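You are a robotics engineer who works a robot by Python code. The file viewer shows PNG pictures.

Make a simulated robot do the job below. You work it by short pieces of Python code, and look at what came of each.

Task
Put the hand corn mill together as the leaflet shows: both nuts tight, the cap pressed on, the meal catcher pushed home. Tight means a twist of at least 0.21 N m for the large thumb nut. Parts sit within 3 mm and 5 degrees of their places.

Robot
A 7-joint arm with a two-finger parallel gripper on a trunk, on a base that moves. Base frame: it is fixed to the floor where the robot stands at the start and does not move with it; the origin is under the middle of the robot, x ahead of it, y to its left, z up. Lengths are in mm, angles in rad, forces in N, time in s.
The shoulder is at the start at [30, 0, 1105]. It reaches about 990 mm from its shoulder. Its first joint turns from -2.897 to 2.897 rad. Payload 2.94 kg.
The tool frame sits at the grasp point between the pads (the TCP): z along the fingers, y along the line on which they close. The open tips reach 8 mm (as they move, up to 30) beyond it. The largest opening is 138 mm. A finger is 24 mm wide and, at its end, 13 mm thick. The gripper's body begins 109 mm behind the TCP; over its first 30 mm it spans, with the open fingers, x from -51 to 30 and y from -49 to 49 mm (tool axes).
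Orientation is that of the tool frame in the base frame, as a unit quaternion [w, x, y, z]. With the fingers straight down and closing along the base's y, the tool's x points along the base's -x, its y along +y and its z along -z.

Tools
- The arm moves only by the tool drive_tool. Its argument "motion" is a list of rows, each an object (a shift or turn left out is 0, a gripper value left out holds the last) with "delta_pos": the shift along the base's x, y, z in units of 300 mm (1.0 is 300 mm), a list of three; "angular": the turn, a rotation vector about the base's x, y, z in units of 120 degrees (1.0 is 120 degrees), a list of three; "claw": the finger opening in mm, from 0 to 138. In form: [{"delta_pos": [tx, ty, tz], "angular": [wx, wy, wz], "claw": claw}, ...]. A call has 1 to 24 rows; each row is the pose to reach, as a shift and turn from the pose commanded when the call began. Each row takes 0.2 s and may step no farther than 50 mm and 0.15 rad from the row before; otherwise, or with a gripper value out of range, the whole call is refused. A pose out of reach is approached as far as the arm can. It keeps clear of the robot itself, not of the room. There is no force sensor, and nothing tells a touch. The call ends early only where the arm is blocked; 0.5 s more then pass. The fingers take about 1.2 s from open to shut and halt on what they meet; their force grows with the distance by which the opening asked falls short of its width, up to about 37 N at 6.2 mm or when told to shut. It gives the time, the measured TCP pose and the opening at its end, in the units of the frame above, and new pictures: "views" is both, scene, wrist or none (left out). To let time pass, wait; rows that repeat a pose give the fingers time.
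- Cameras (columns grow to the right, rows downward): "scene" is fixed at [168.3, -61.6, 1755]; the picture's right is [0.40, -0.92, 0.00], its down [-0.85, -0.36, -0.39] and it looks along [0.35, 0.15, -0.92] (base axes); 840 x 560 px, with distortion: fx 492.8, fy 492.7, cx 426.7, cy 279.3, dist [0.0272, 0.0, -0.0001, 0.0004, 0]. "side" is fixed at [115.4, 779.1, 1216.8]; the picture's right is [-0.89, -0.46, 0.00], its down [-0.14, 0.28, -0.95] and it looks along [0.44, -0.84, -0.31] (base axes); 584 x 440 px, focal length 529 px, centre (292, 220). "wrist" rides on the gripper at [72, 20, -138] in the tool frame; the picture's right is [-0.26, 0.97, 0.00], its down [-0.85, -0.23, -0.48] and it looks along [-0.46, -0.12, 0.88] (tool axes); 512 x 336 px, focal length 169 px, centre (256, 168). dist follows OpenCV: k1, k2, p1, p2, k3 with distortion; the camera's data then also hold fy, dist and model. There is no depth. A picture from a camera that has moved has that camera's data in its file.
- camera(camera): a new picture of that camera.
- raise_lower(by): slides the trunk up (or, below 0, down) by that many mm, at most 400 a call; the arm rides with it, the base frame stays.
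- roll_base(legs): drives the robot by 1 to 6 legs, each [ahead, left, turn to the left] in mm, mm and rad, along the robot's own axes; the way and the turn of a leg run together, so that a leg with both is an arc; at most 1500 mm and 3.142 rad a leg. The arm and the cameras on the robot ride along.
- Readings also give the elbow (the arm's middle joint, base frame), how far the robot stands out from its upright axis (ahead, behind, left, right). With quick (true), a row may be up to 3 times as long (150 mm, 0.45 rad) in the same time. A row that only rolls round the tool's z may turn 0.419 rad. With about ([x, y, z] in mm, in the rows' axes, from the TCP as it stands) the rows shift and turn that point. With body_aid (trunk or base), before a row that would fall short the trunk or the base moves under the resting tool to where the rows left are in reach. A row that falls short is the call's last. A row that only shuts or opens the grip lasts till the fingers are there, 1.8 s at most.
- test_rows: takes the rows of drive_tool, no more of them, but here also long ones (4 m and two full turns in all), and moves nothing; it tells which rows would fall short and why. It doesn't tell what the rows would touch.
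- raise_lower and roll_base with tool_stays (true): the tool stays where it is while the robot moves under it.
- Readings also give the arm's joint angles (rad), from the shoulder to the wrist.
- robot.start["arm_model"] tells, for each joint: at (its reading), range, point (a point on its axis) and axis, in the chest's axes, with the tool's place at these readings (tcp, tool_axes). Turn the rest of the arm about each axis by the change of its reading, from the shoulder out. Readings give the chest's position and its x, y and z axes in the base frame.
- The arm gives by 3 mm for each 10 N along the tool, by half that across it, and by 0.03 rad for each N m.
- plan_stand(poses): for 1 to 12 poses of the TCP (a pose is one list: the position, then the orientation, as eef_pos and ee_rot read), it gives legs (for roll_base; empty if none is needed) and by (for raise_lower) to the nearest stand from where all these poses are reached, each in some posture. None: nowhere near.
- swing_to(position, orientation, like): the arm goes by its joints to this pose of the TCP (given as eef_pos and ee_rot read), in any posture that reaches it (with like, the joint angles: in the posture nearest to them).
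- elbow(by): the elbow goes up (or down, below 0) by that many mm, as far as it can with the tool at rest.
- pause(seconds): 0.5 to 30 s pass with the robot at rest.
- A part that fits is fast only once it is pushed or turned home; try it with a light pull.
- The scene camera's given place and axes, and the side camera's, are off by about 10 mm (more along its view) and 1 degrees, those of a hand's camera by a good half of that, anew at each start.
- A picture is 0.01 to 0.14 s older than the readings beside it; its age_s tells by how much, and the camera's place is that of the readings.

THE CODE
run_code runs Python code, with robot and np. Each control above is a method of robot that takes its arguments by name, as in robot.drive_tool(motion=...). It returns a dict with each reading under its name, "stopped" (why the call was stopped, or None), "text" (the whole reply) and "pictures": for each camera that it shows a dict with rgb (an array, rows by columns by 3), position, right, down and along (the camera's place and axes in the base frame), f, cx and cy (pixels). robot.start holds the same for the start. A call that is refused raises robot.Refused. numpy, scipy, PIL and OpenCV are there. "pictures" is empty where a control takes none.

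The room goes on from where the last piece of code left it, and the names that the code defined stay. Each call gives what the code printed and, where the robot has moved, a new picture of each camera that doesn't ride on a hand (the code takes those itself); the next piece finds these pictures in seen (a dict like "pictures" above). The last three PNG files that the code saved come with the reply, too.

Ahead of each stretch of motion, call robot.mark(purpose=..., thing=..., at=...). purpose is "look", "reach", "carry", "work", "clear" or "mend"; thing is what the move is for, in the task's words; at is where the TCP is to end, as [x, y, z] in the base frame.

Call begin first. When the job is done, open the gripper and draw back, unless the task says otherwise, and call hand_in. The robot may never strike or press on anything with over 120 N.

Request:
begin()

```text
The code runs in /workdir/runs/start0.
time: 0.0
eef_pos: [254.9, -245.6, 1100.7]
ee_rot: [0.001, 0.0, 1.0, 0.0]
gripper_width: 138.1
joint angles: [0.33, -0.126, -0.457, 2.049, -0.059, 1.206, -0.763]
elbow: [11.3, -9.4, 1464.3]
trunk travel left (down, up): [-325.0, 129.0]
robot x, y, heading: [-1.5, 0.2, -0.001]
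stands out: [306.0, 283.0, 283.0, 338.0]
chest position: [0.6, -0.4, 1104.8]
chest axes: [[1.0, 0.0, 0.0], [0.0, 1.0, 0.0], [0.0, 0.0, 1.0]]
at 0 s; pictures: scene, side
```

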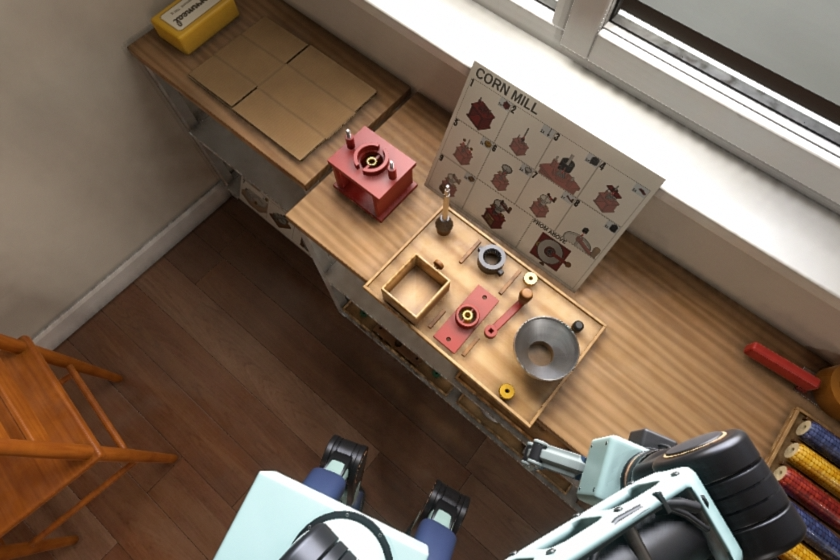

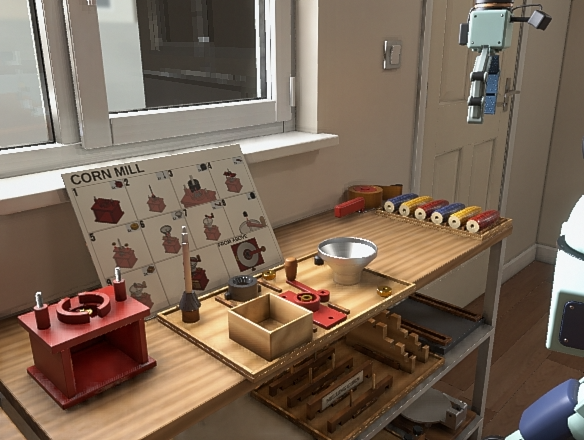

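```python
from PIL import Image
import cv2
print(robot.start.keys())
for k,v in robot.start.items():
    if k not in('pictures','text'): print(k,v)
for k,v in robot.start['pictures'].items():
    print(k,{a:b for a,b in v.items() if a!='rgb'})
def crop(rgb,box,s,name):
    im=Image.fromarray(rgb).crop(box); im=im.resize((int(im.width*s),int(im.height*s)),Image.LANCZOS); im.save(name)
P=robot.start['pictures']
crop(P['scene']['rgb'],(410,50,680,300),4.5,'a.png')
crop(P['scene']['rgb'],(310,110,620,440),3.6,'b.png')
crop(P['side']['rgb'],(0,130,430,420),3,'c.png')
```

```text
dict_keys(['stopped', 'text', 'time', 'eef_pos', 'ee_rot', 'gripper_width', 'joint angles', 'elbow', 'trunk travel left (down, up)', 'robot x, y, heading', 'stands out', 'chest position', 'chest axes', 'pictures', 'arm_model'])
stopped None
time 0.0
eef_pos [254.9, -245.6, 1100.7]
ee_rot [0.001, 0.0, 1.0, 0.0]
gripper_width 138.1
joint angles [0.33, -0.126, -0.457, 2.049, -0.059, 1.206, -0.763]
elbow [11.3, -9.4, 1464.3]
trunk travel left (down, up) [-325.0, 129.0]
robot x, y, heading [-1.5, 0.2, -0.001]
stands out [306.0, 283.0, 283.0, 338.0]
chest position [0.6, -0.4, 1104.8]
chest axes [[1.0, 0.0, 0.0], [0.0, 1.0, 0.0], [0.0, 0.0, 1.0]]
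arm_model {'at': [0.32952, -0.12566, -0.45745, 2.04884, -0.05934, 1.2062, -0.76253], 'range': [[-2.86234, 2.86234], [-1.46608, 2.05949], [-2.56563, 2.56563], [0.03491, 2.56563], [-2.86234, 2.86234], [-2.00713, 2.00713], [-3.00197, 3.00197]], 'point': [[30.0, 0.0, -140.0], [30.0, 0.0, 0.0], [17.2, 4.4, 107.1], [11.2, -9.5, 361.0], [94.3, -91.7, 353.0], [255.1, -245.3, 268.1], [255.1, -245.3, 198.1]], 'axis': [[0.0, 0.0, -1.0], [0.3236, 0.9462, 0.0], [-0.1186, 0.0406, 0.9921], [0.7049, 0.7072, 0.0554], [0.6755, -0.6454, -0.3566], [0.6908, 0.7231, 0.0], [0.0, 0.0, -1.0]], 'slides': [False, False, False, False, False, False, False], 'tcp': [255.1, -245.3, -3.9], 'tool_axes': [[-1.0, 0.0, 0.0], [0.0, 1.0, 0.0], [0.0, 0.0, -1.0]]}
scene {'position': array([ 168.3,  -61.6, 1755. ]), 'right': array([ 0.3955, -0.9185,  0.    ]), 'down': array([-0.8476, -0.3649, -0.3853]), 'along': array([ 0.3539,  0.1524, -0.9228]), 'f': 492.8, 'cx': 426.7, 'cy': 279.3, 'fy': 492.7, 'dist': array([ 0.0272,  0.    , -0.0001,  0.0004,  0.    ]), 'model': 'radial', 'age_s': 0.021}
wrist {'position': array([ 182.3, -226.1, 1238.5]), 'right': array([ 2.621e-01,  9.651e-01, -5.000e-04]), 'down': array([ 0.8486, -0.2302,  0.4763]), 'along': array([ 0.4595, -0.1253, -0.8793]), 'f': 169.1, 'cx': 256.0, 'cy': 168.0, 'age_s': 0.026}
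side {'position': array([ 115.4,  779.1, 1216.8]), 'right': array([-0.8865, -0.4627,  0.    ]), 'down': array([-0.1447,  0.2773, -0.9498]), 'along': array([ 0.4394, -0.842 , -0.3128]), 'f': 528.6, 'cx': 292.0, 'cy': 220.0, 'age_s': 0.016}
at 0 s; pictures: a.png, b.png, c.png
```

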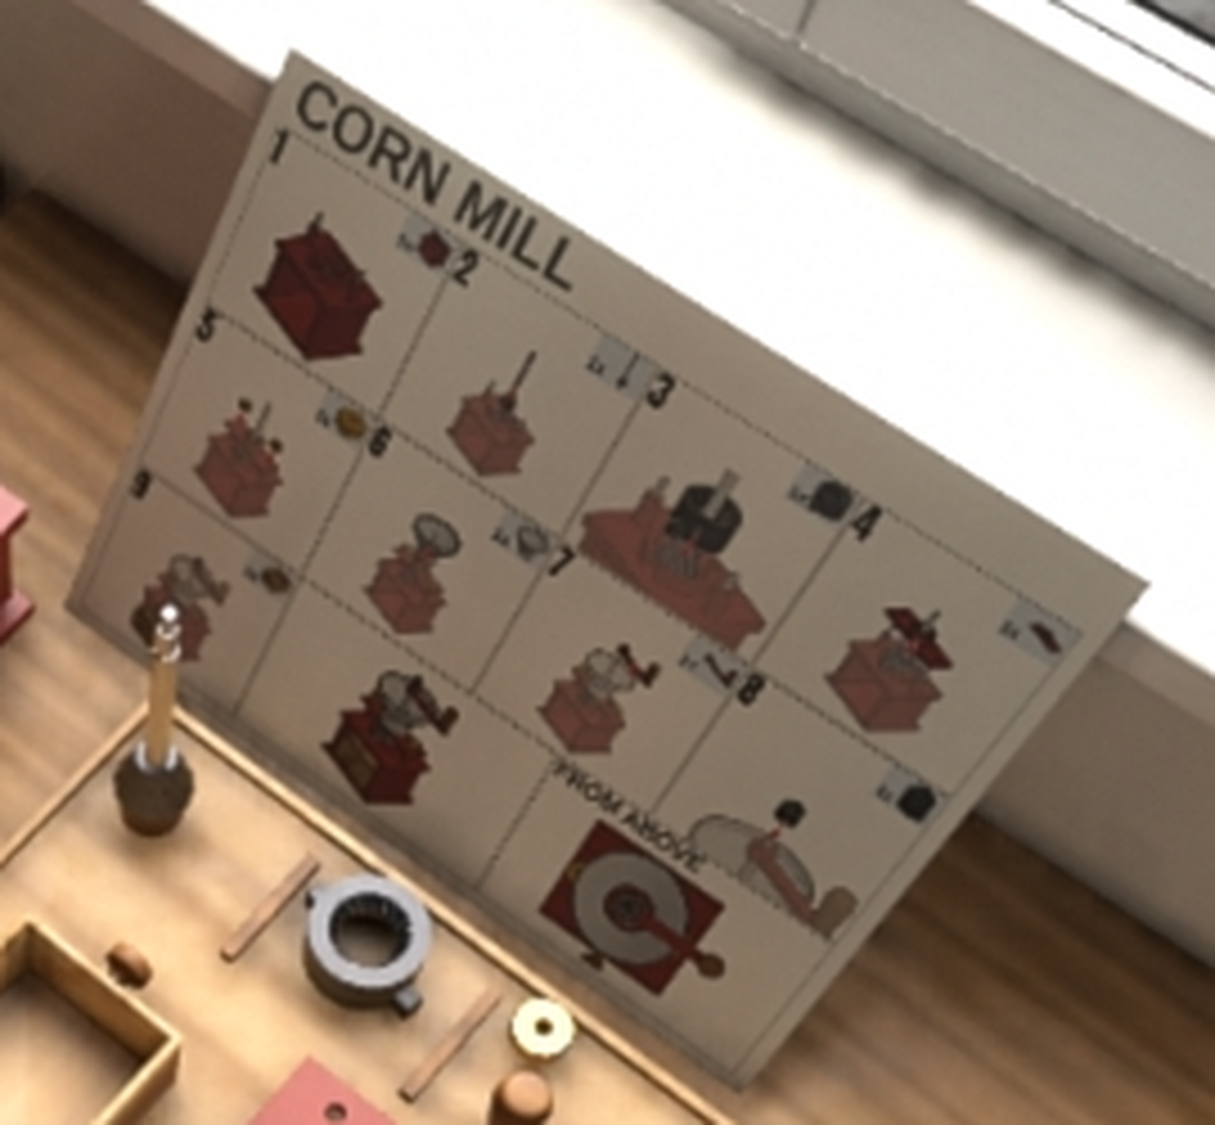

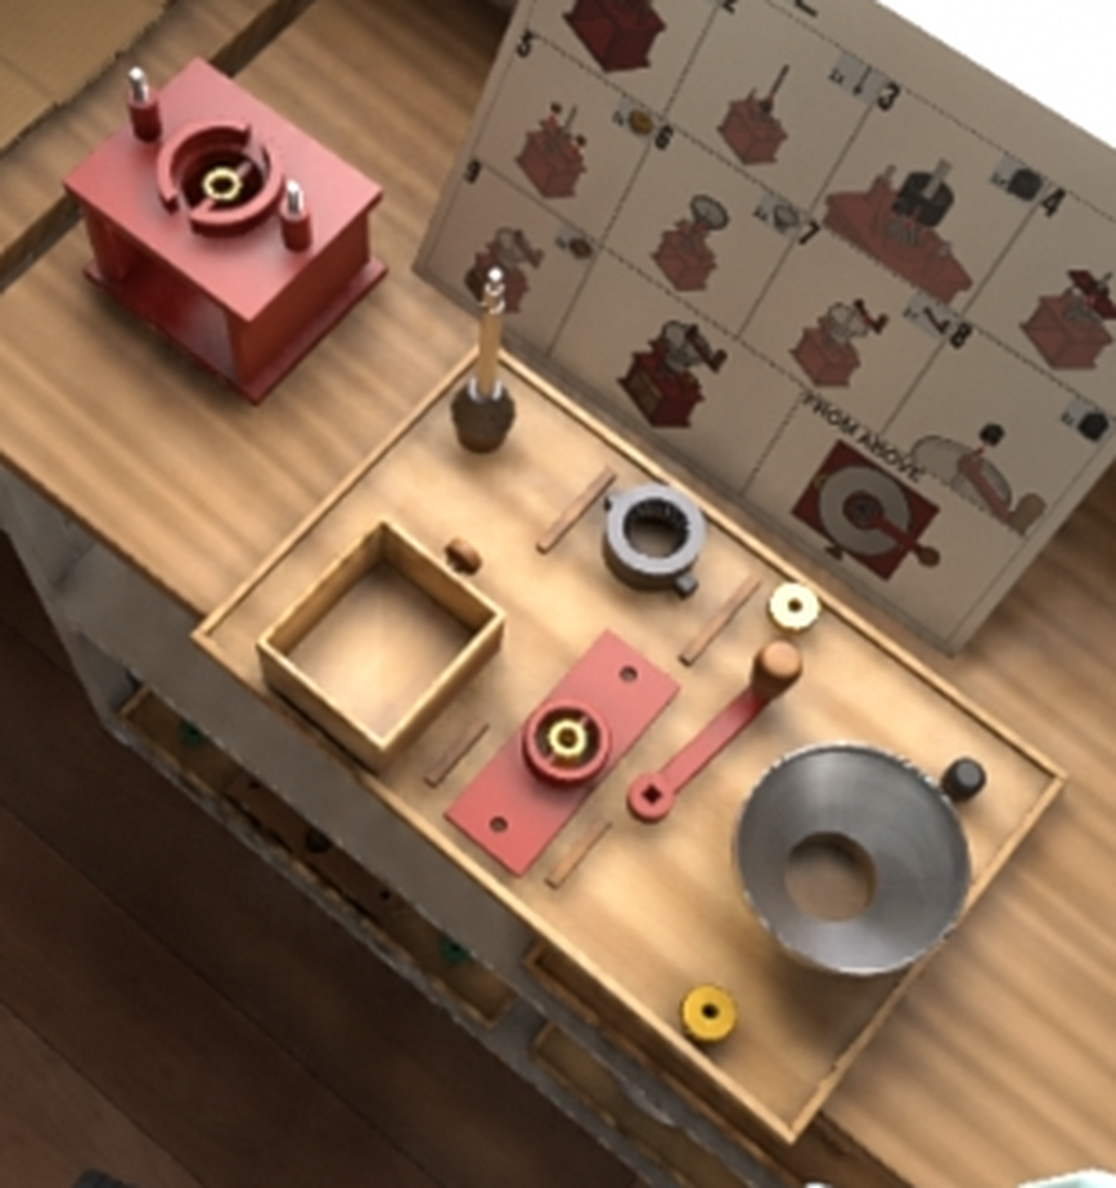

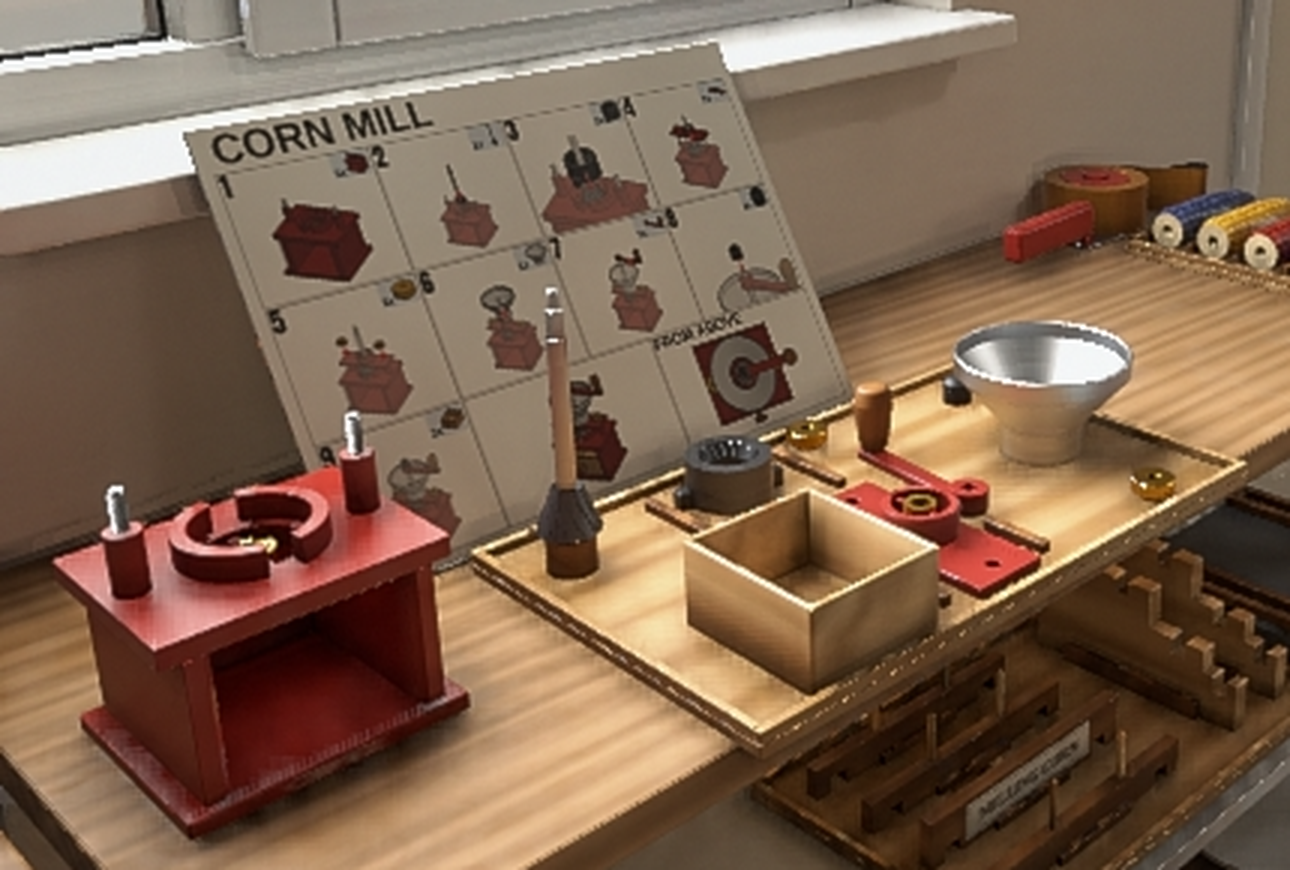

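```python
def grab(cam,n=1):
    ps=[robot.camera(camera=cam)['pictures'][cam] for i in range(n)]
    p=dict(ps[-1]); p['rgb']=np.mean([q['rgb'] for q in ps],0).round().astype(np.uint8); return p
S0=grab('scene',6); D0=grab('side',6); W0=grab('wrist',2)
src=np.float32([[410+291/4.5,50+48/4.5],[410+1150/4.5,50+583/4.5],[410+742/4.5,50+1090/4.5],[410+66/4.5,50+607/4.5]])-0.5
dst=np.float32([[0,0],[1400,0],[1400,1050],[0,1050]])
H=cv2.getPerspectiveTransform(src,dst)
im=cv2.warpPerspective(S0['rgb'],H,(1400,1050),flags=cv2.INTER_LANCZOS4)
im=np.clip(im.astype(float)*1.6,0,255).astype(np.uint8)
Image.fromarray(im).save('a.png')
src=np.float32([[183/3,130+132/3],[718/3,130+42/3],[860/3,130+415/3],[345/3,130+600/3]])-0.5
H=cv2.getPerspectiveTransform(src,dst)
im=cv2.warpPerspective(D0['rgb'],H,(1400,1050),flags=cv2.INTER_LANCZOS4)
im=np.clip(im.astype(float)*1.6,0,255).astype(np.uint8)
Image.fromarray(im).save('b.png')
crop(W0['rgb'],(0,0,512,336),2.5,'c.png')
```

```text
at 0 s; pictures: a.png, b.png, c.png
```

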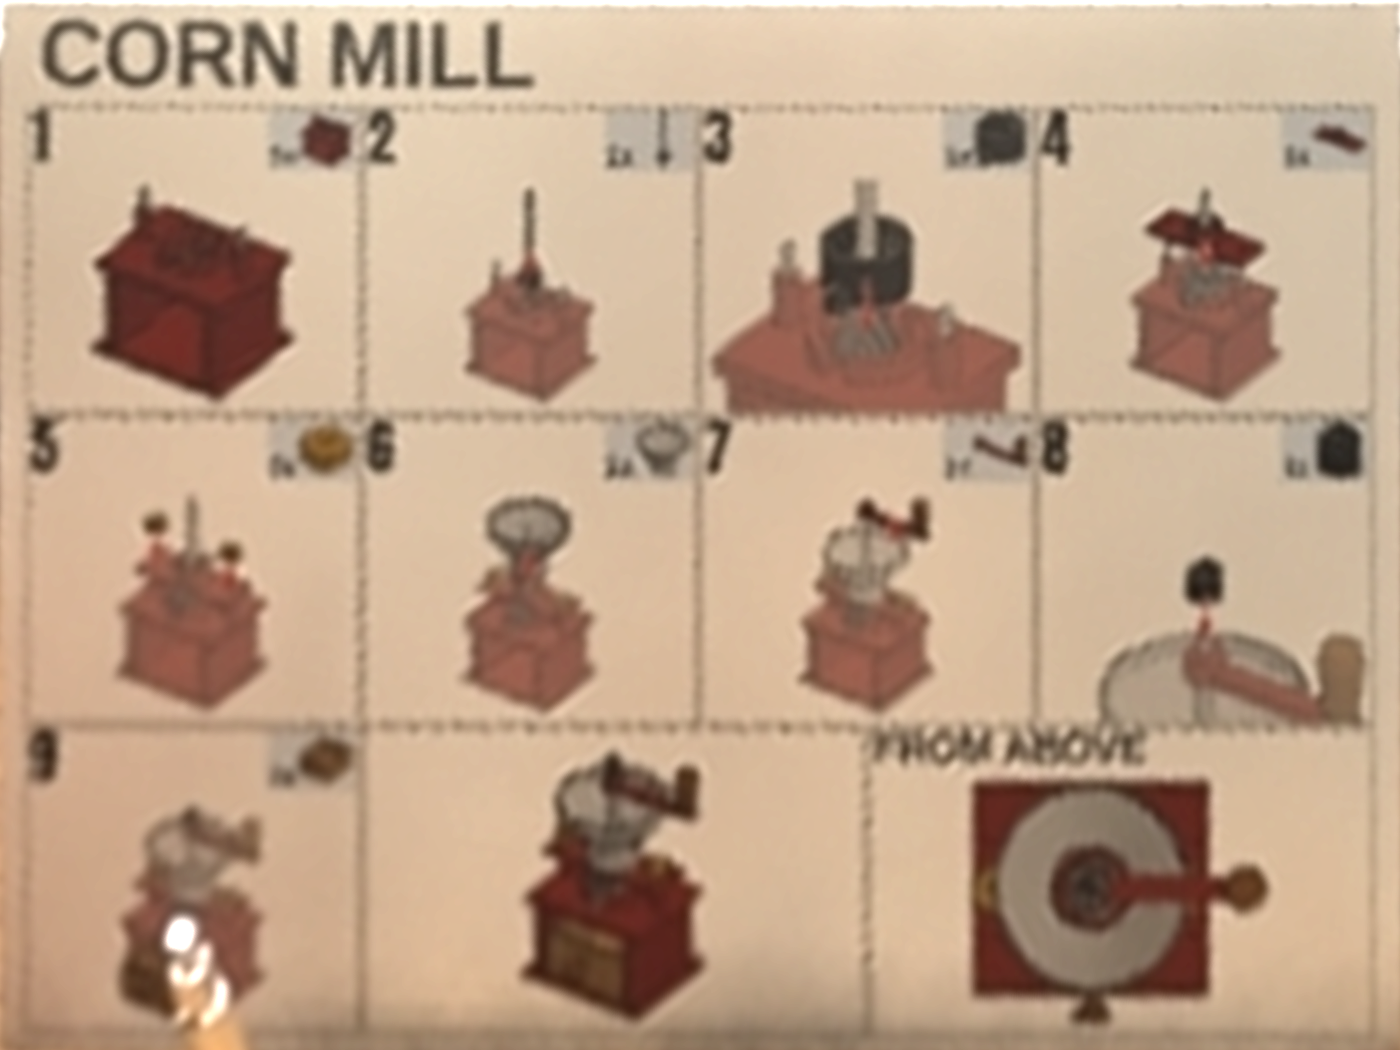

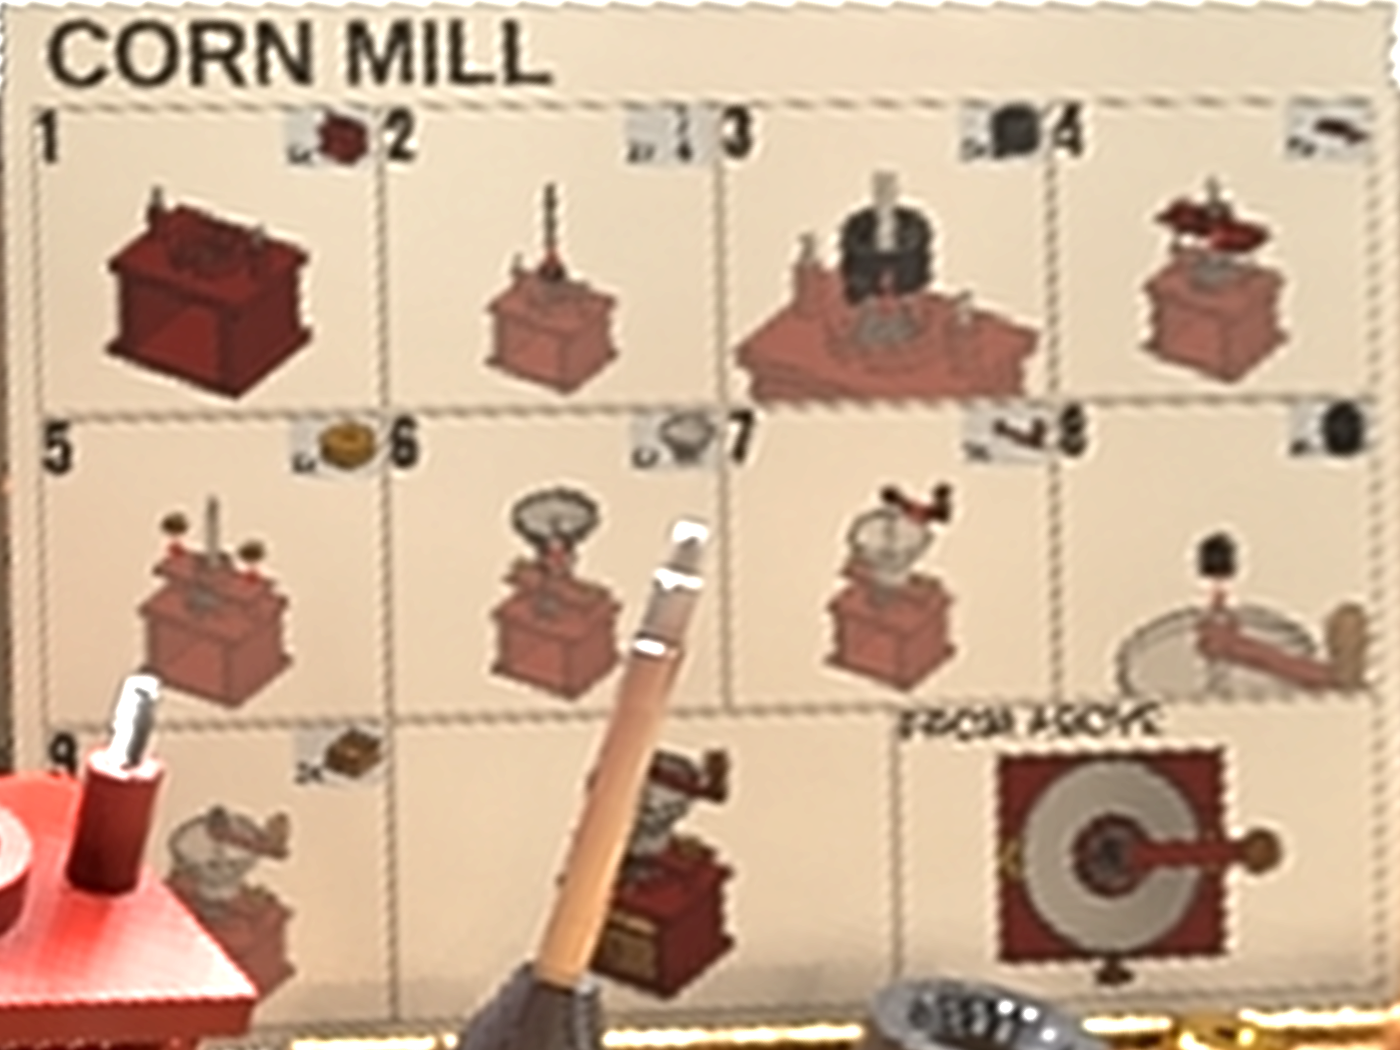

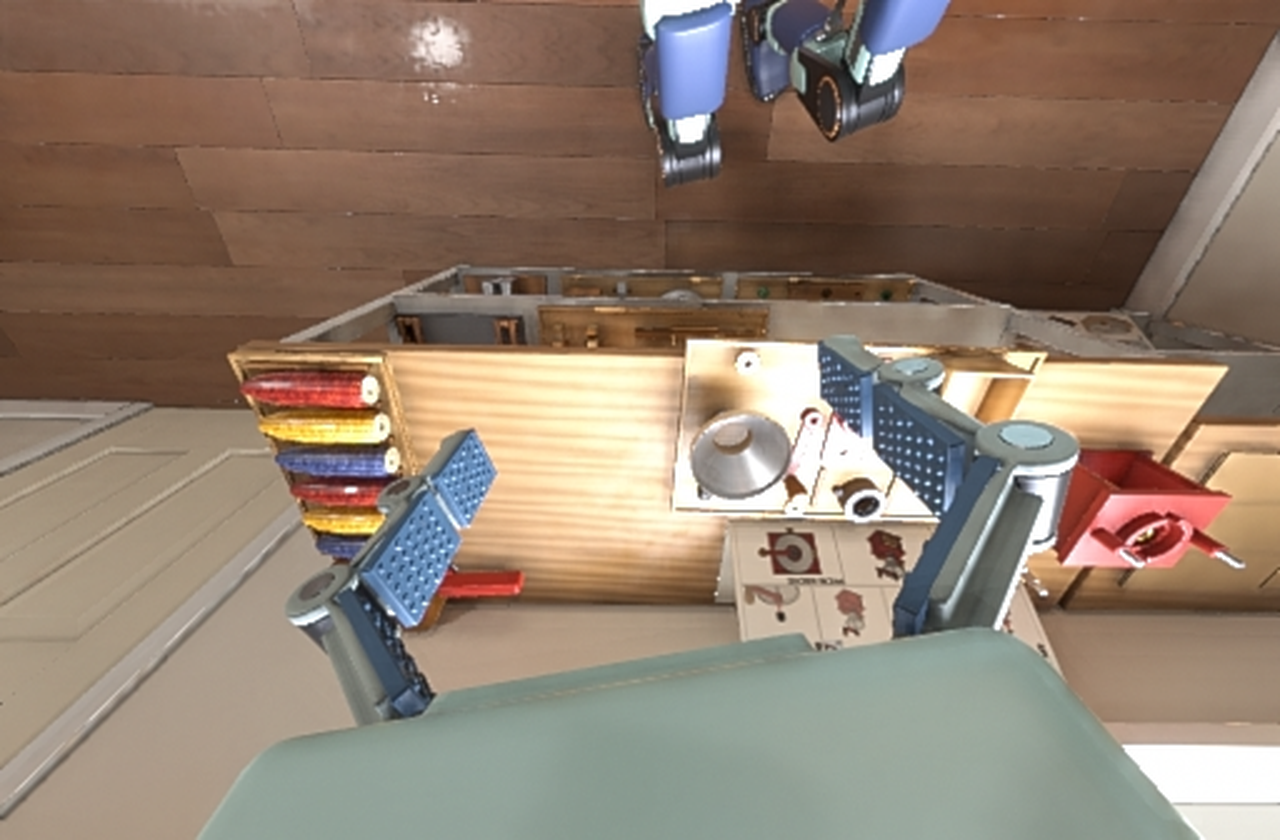

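```python
from PIL import ImageDraw
from scipy.spatial.transform import Rotation as Rot
from scipy.optimize import least_squares
def zoom(p,box,s,name,step=10,pts=None,gain=1.0,lines=None,gamma=1.0):
    rgb=p['rgb'] if isinstance(p,dict) else p
    if gain!=1 or gamma!=1: rgb=np.clip(255*(rgb/255.*gain)**gamma,0,255).astype(np.uint8)
    box=[int(round(b)) for b in box]
    im=Image.fromarray(rgb).crop(box); im=im.resize((int(im.width*s),int(im.height*s)),Image.BICUBIC)
    d=ImageDraw.Draw(im)
    # pixel coords: pixel centre = integer
    if step:
        for x in range((box[0]//step+1)*step,box[2],step):
            X=(x-box[0]+.5)*s; d.line([X,0,X,8],fill=(0,255,255)); d.text((X+2,8),str(x),fill=(0,255,255))
        for y in range((box[1]//step+1)*step,box[3],step):
            Y=(y-box[1]+.5)*s; d.line([0,Y,8,Y],fill=(0,255,255)); d.text((10,Y-5),str(y),fill=(0,255,255))
    if pts is not None:
        for q in np.reshape(pts,(-1,2)):
            X,Y=(q[0]-box[0]+.5)*s,(q[1]-box[1]+.5)*s
            d.ellipse([X-2,Y-2,X+2,Y+2],fill=(0,255,0))
    if lines is not None:
        for l in lines:
            d.line([((q[0]-box[0]+.5)*s,(q[1]-box[1]+.5)*s) for q in l],fill=(0,255,0),width=1)
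    if name: im.save(name)
    return im
zoom(S0,(320,115,430,225),10,'a.png')
zoom(D0,(10,260,170,415),7,'b.png')
zoom(W0,(400,140,510,245),10,'c.png')
```

```text
at 0 s; pictures: a.png, b.png, c.png
```

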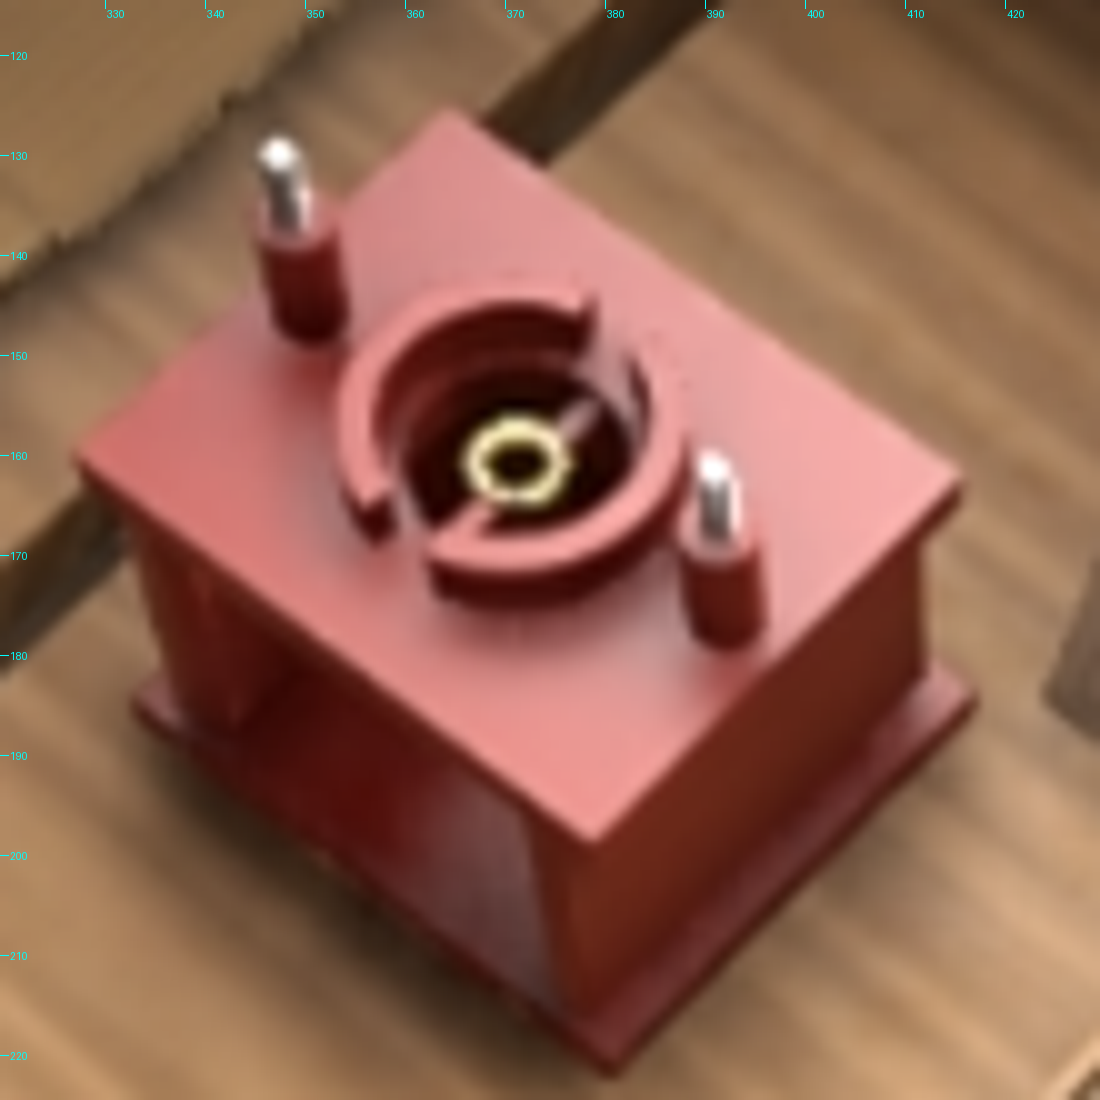

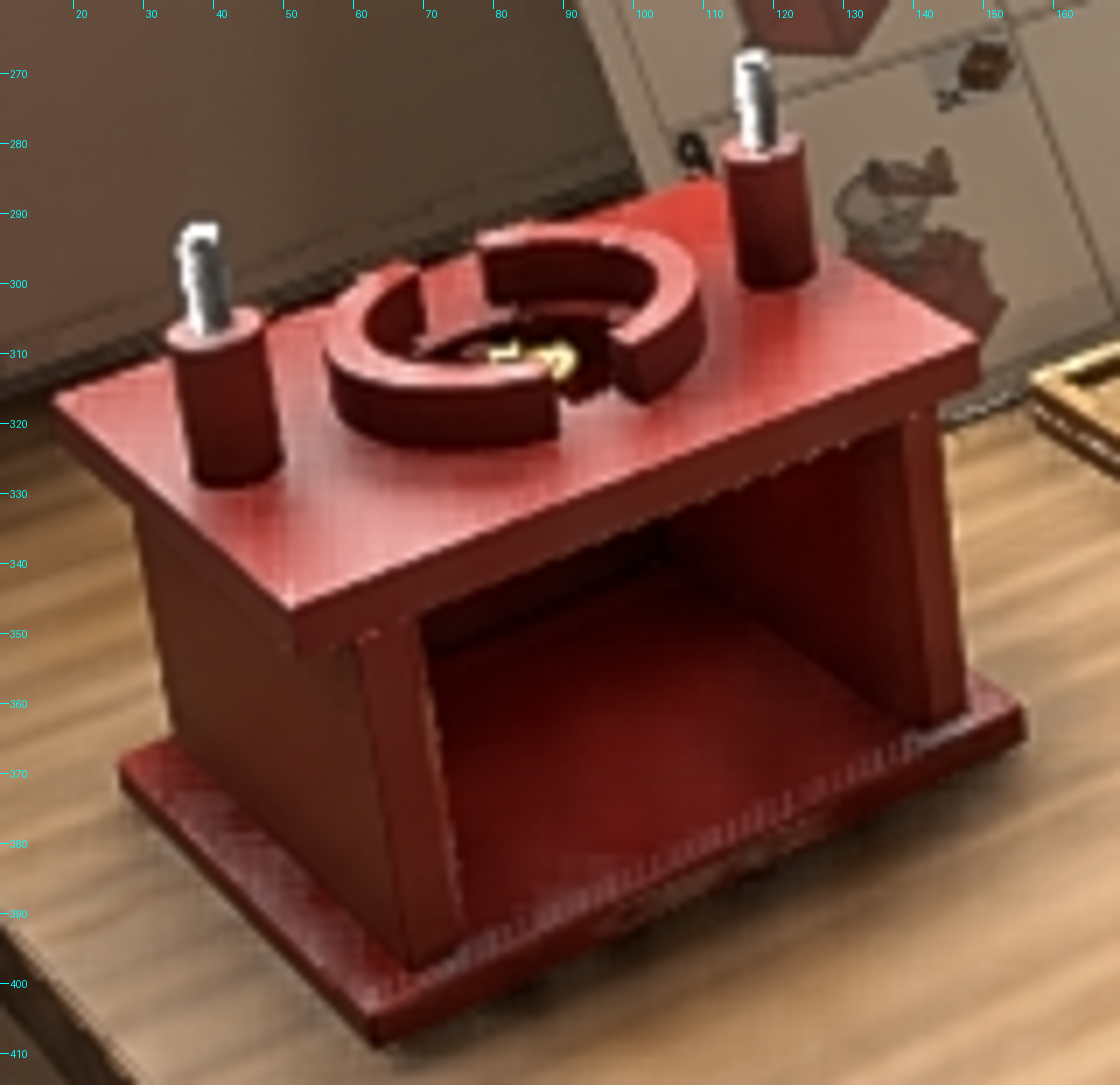

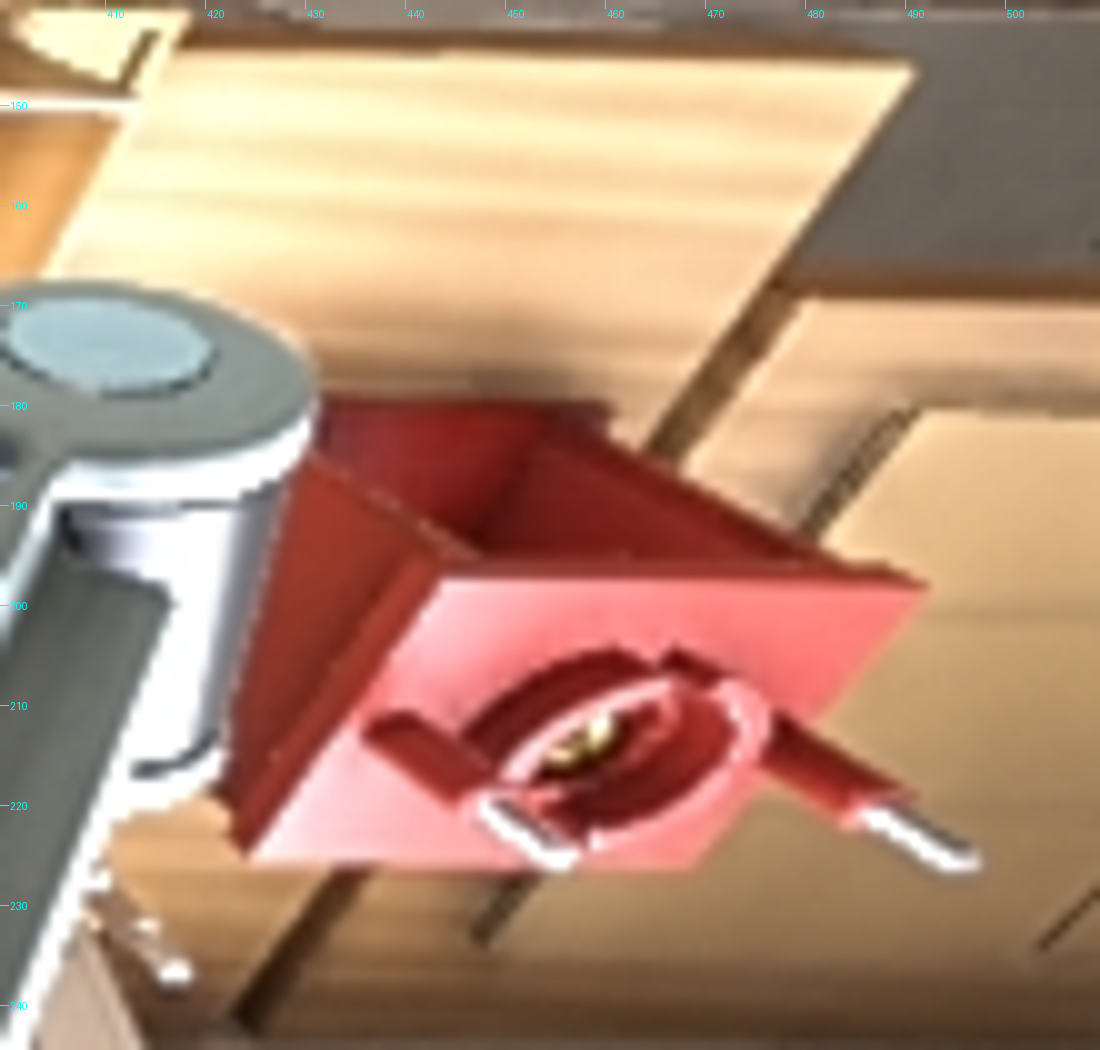

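```python
zoom(S0,(355,175,495,335),8,'a.png')
zoom(S0,(425,235,615,435),6,'b.png')
zoom(D0,(150,215,330,390),7,'c.png')
```

```text
at 0 s; pictures: a.png, b.png, c.png
```

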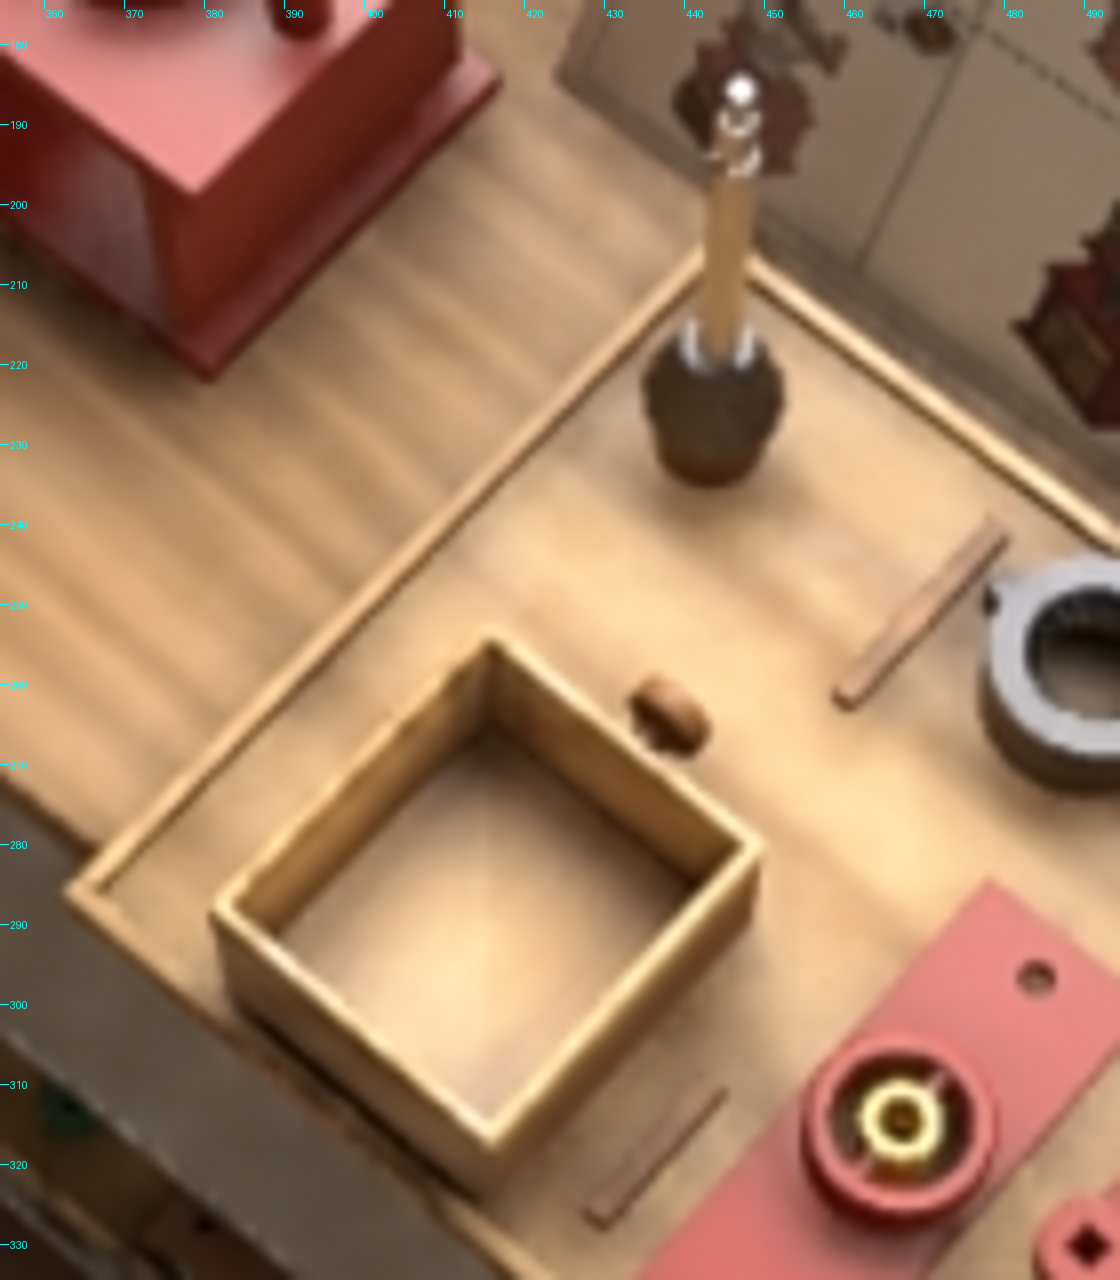

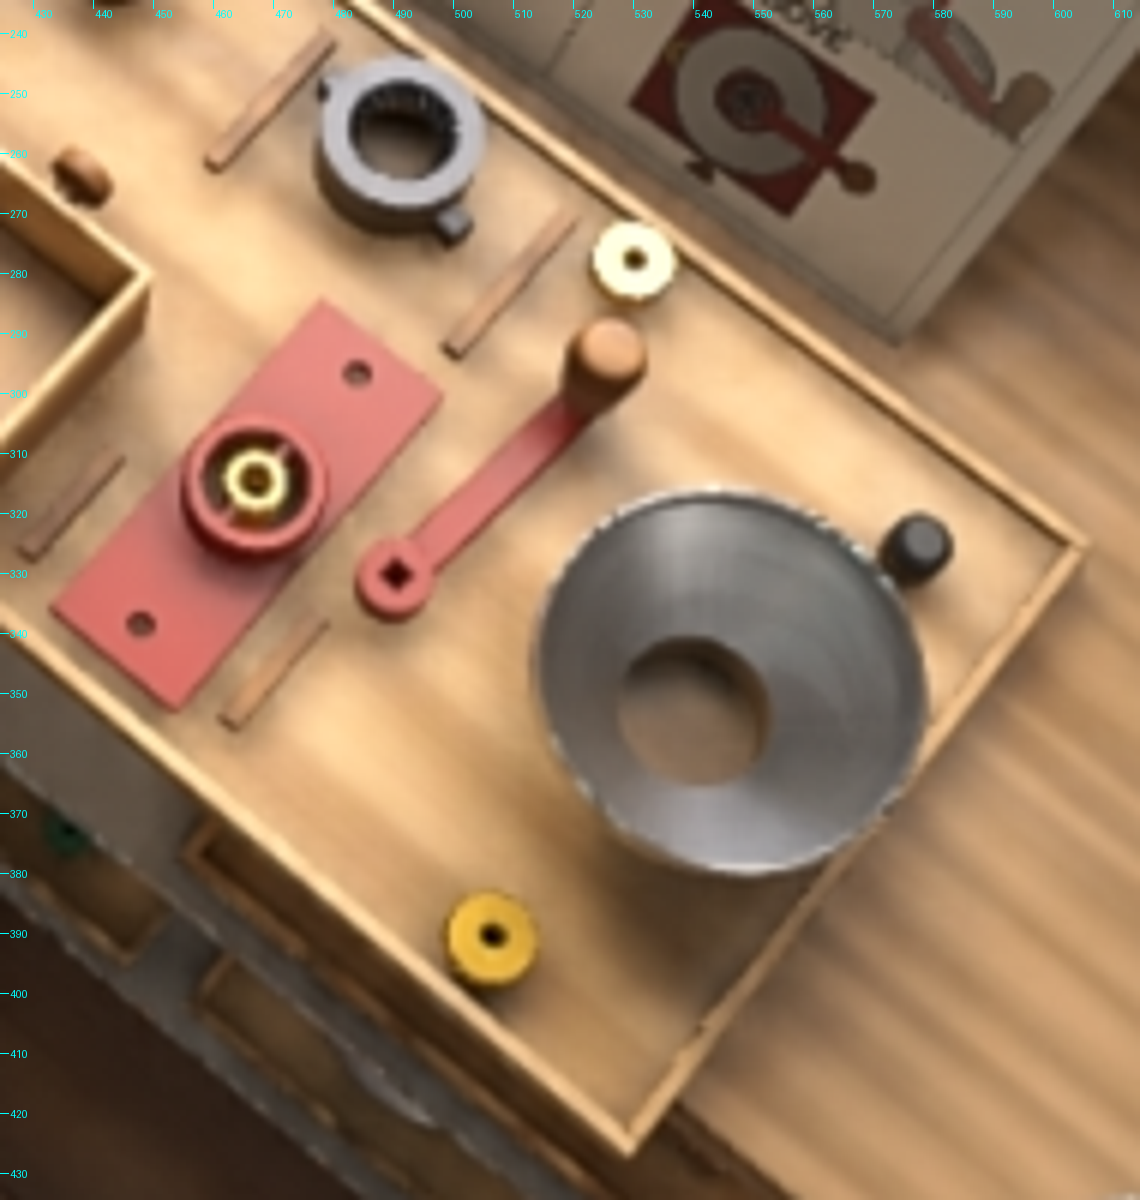

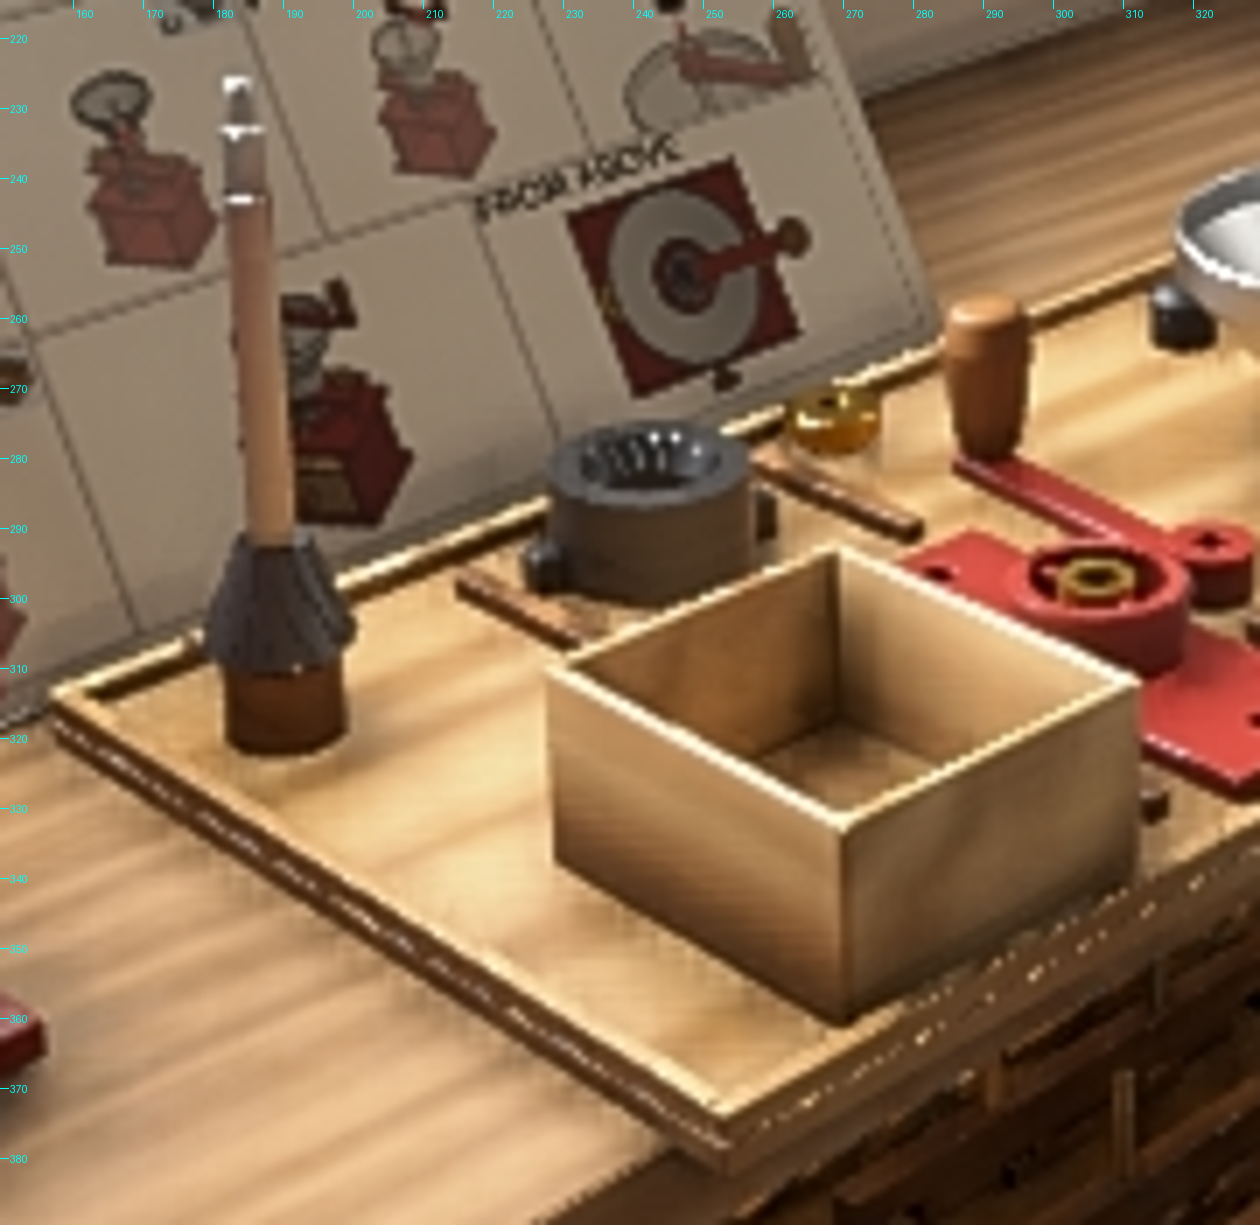

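```python
zoom(D0,(260,225,425,345),8,'a.png')
zoom(W0,(260,125,400,225),9,'b.png',gamma=1.6)
zoom(D0,(440,0,584,140),7,'c.png')
```

```text
at 0 s; pictures: a.png, b.png, c.png
```

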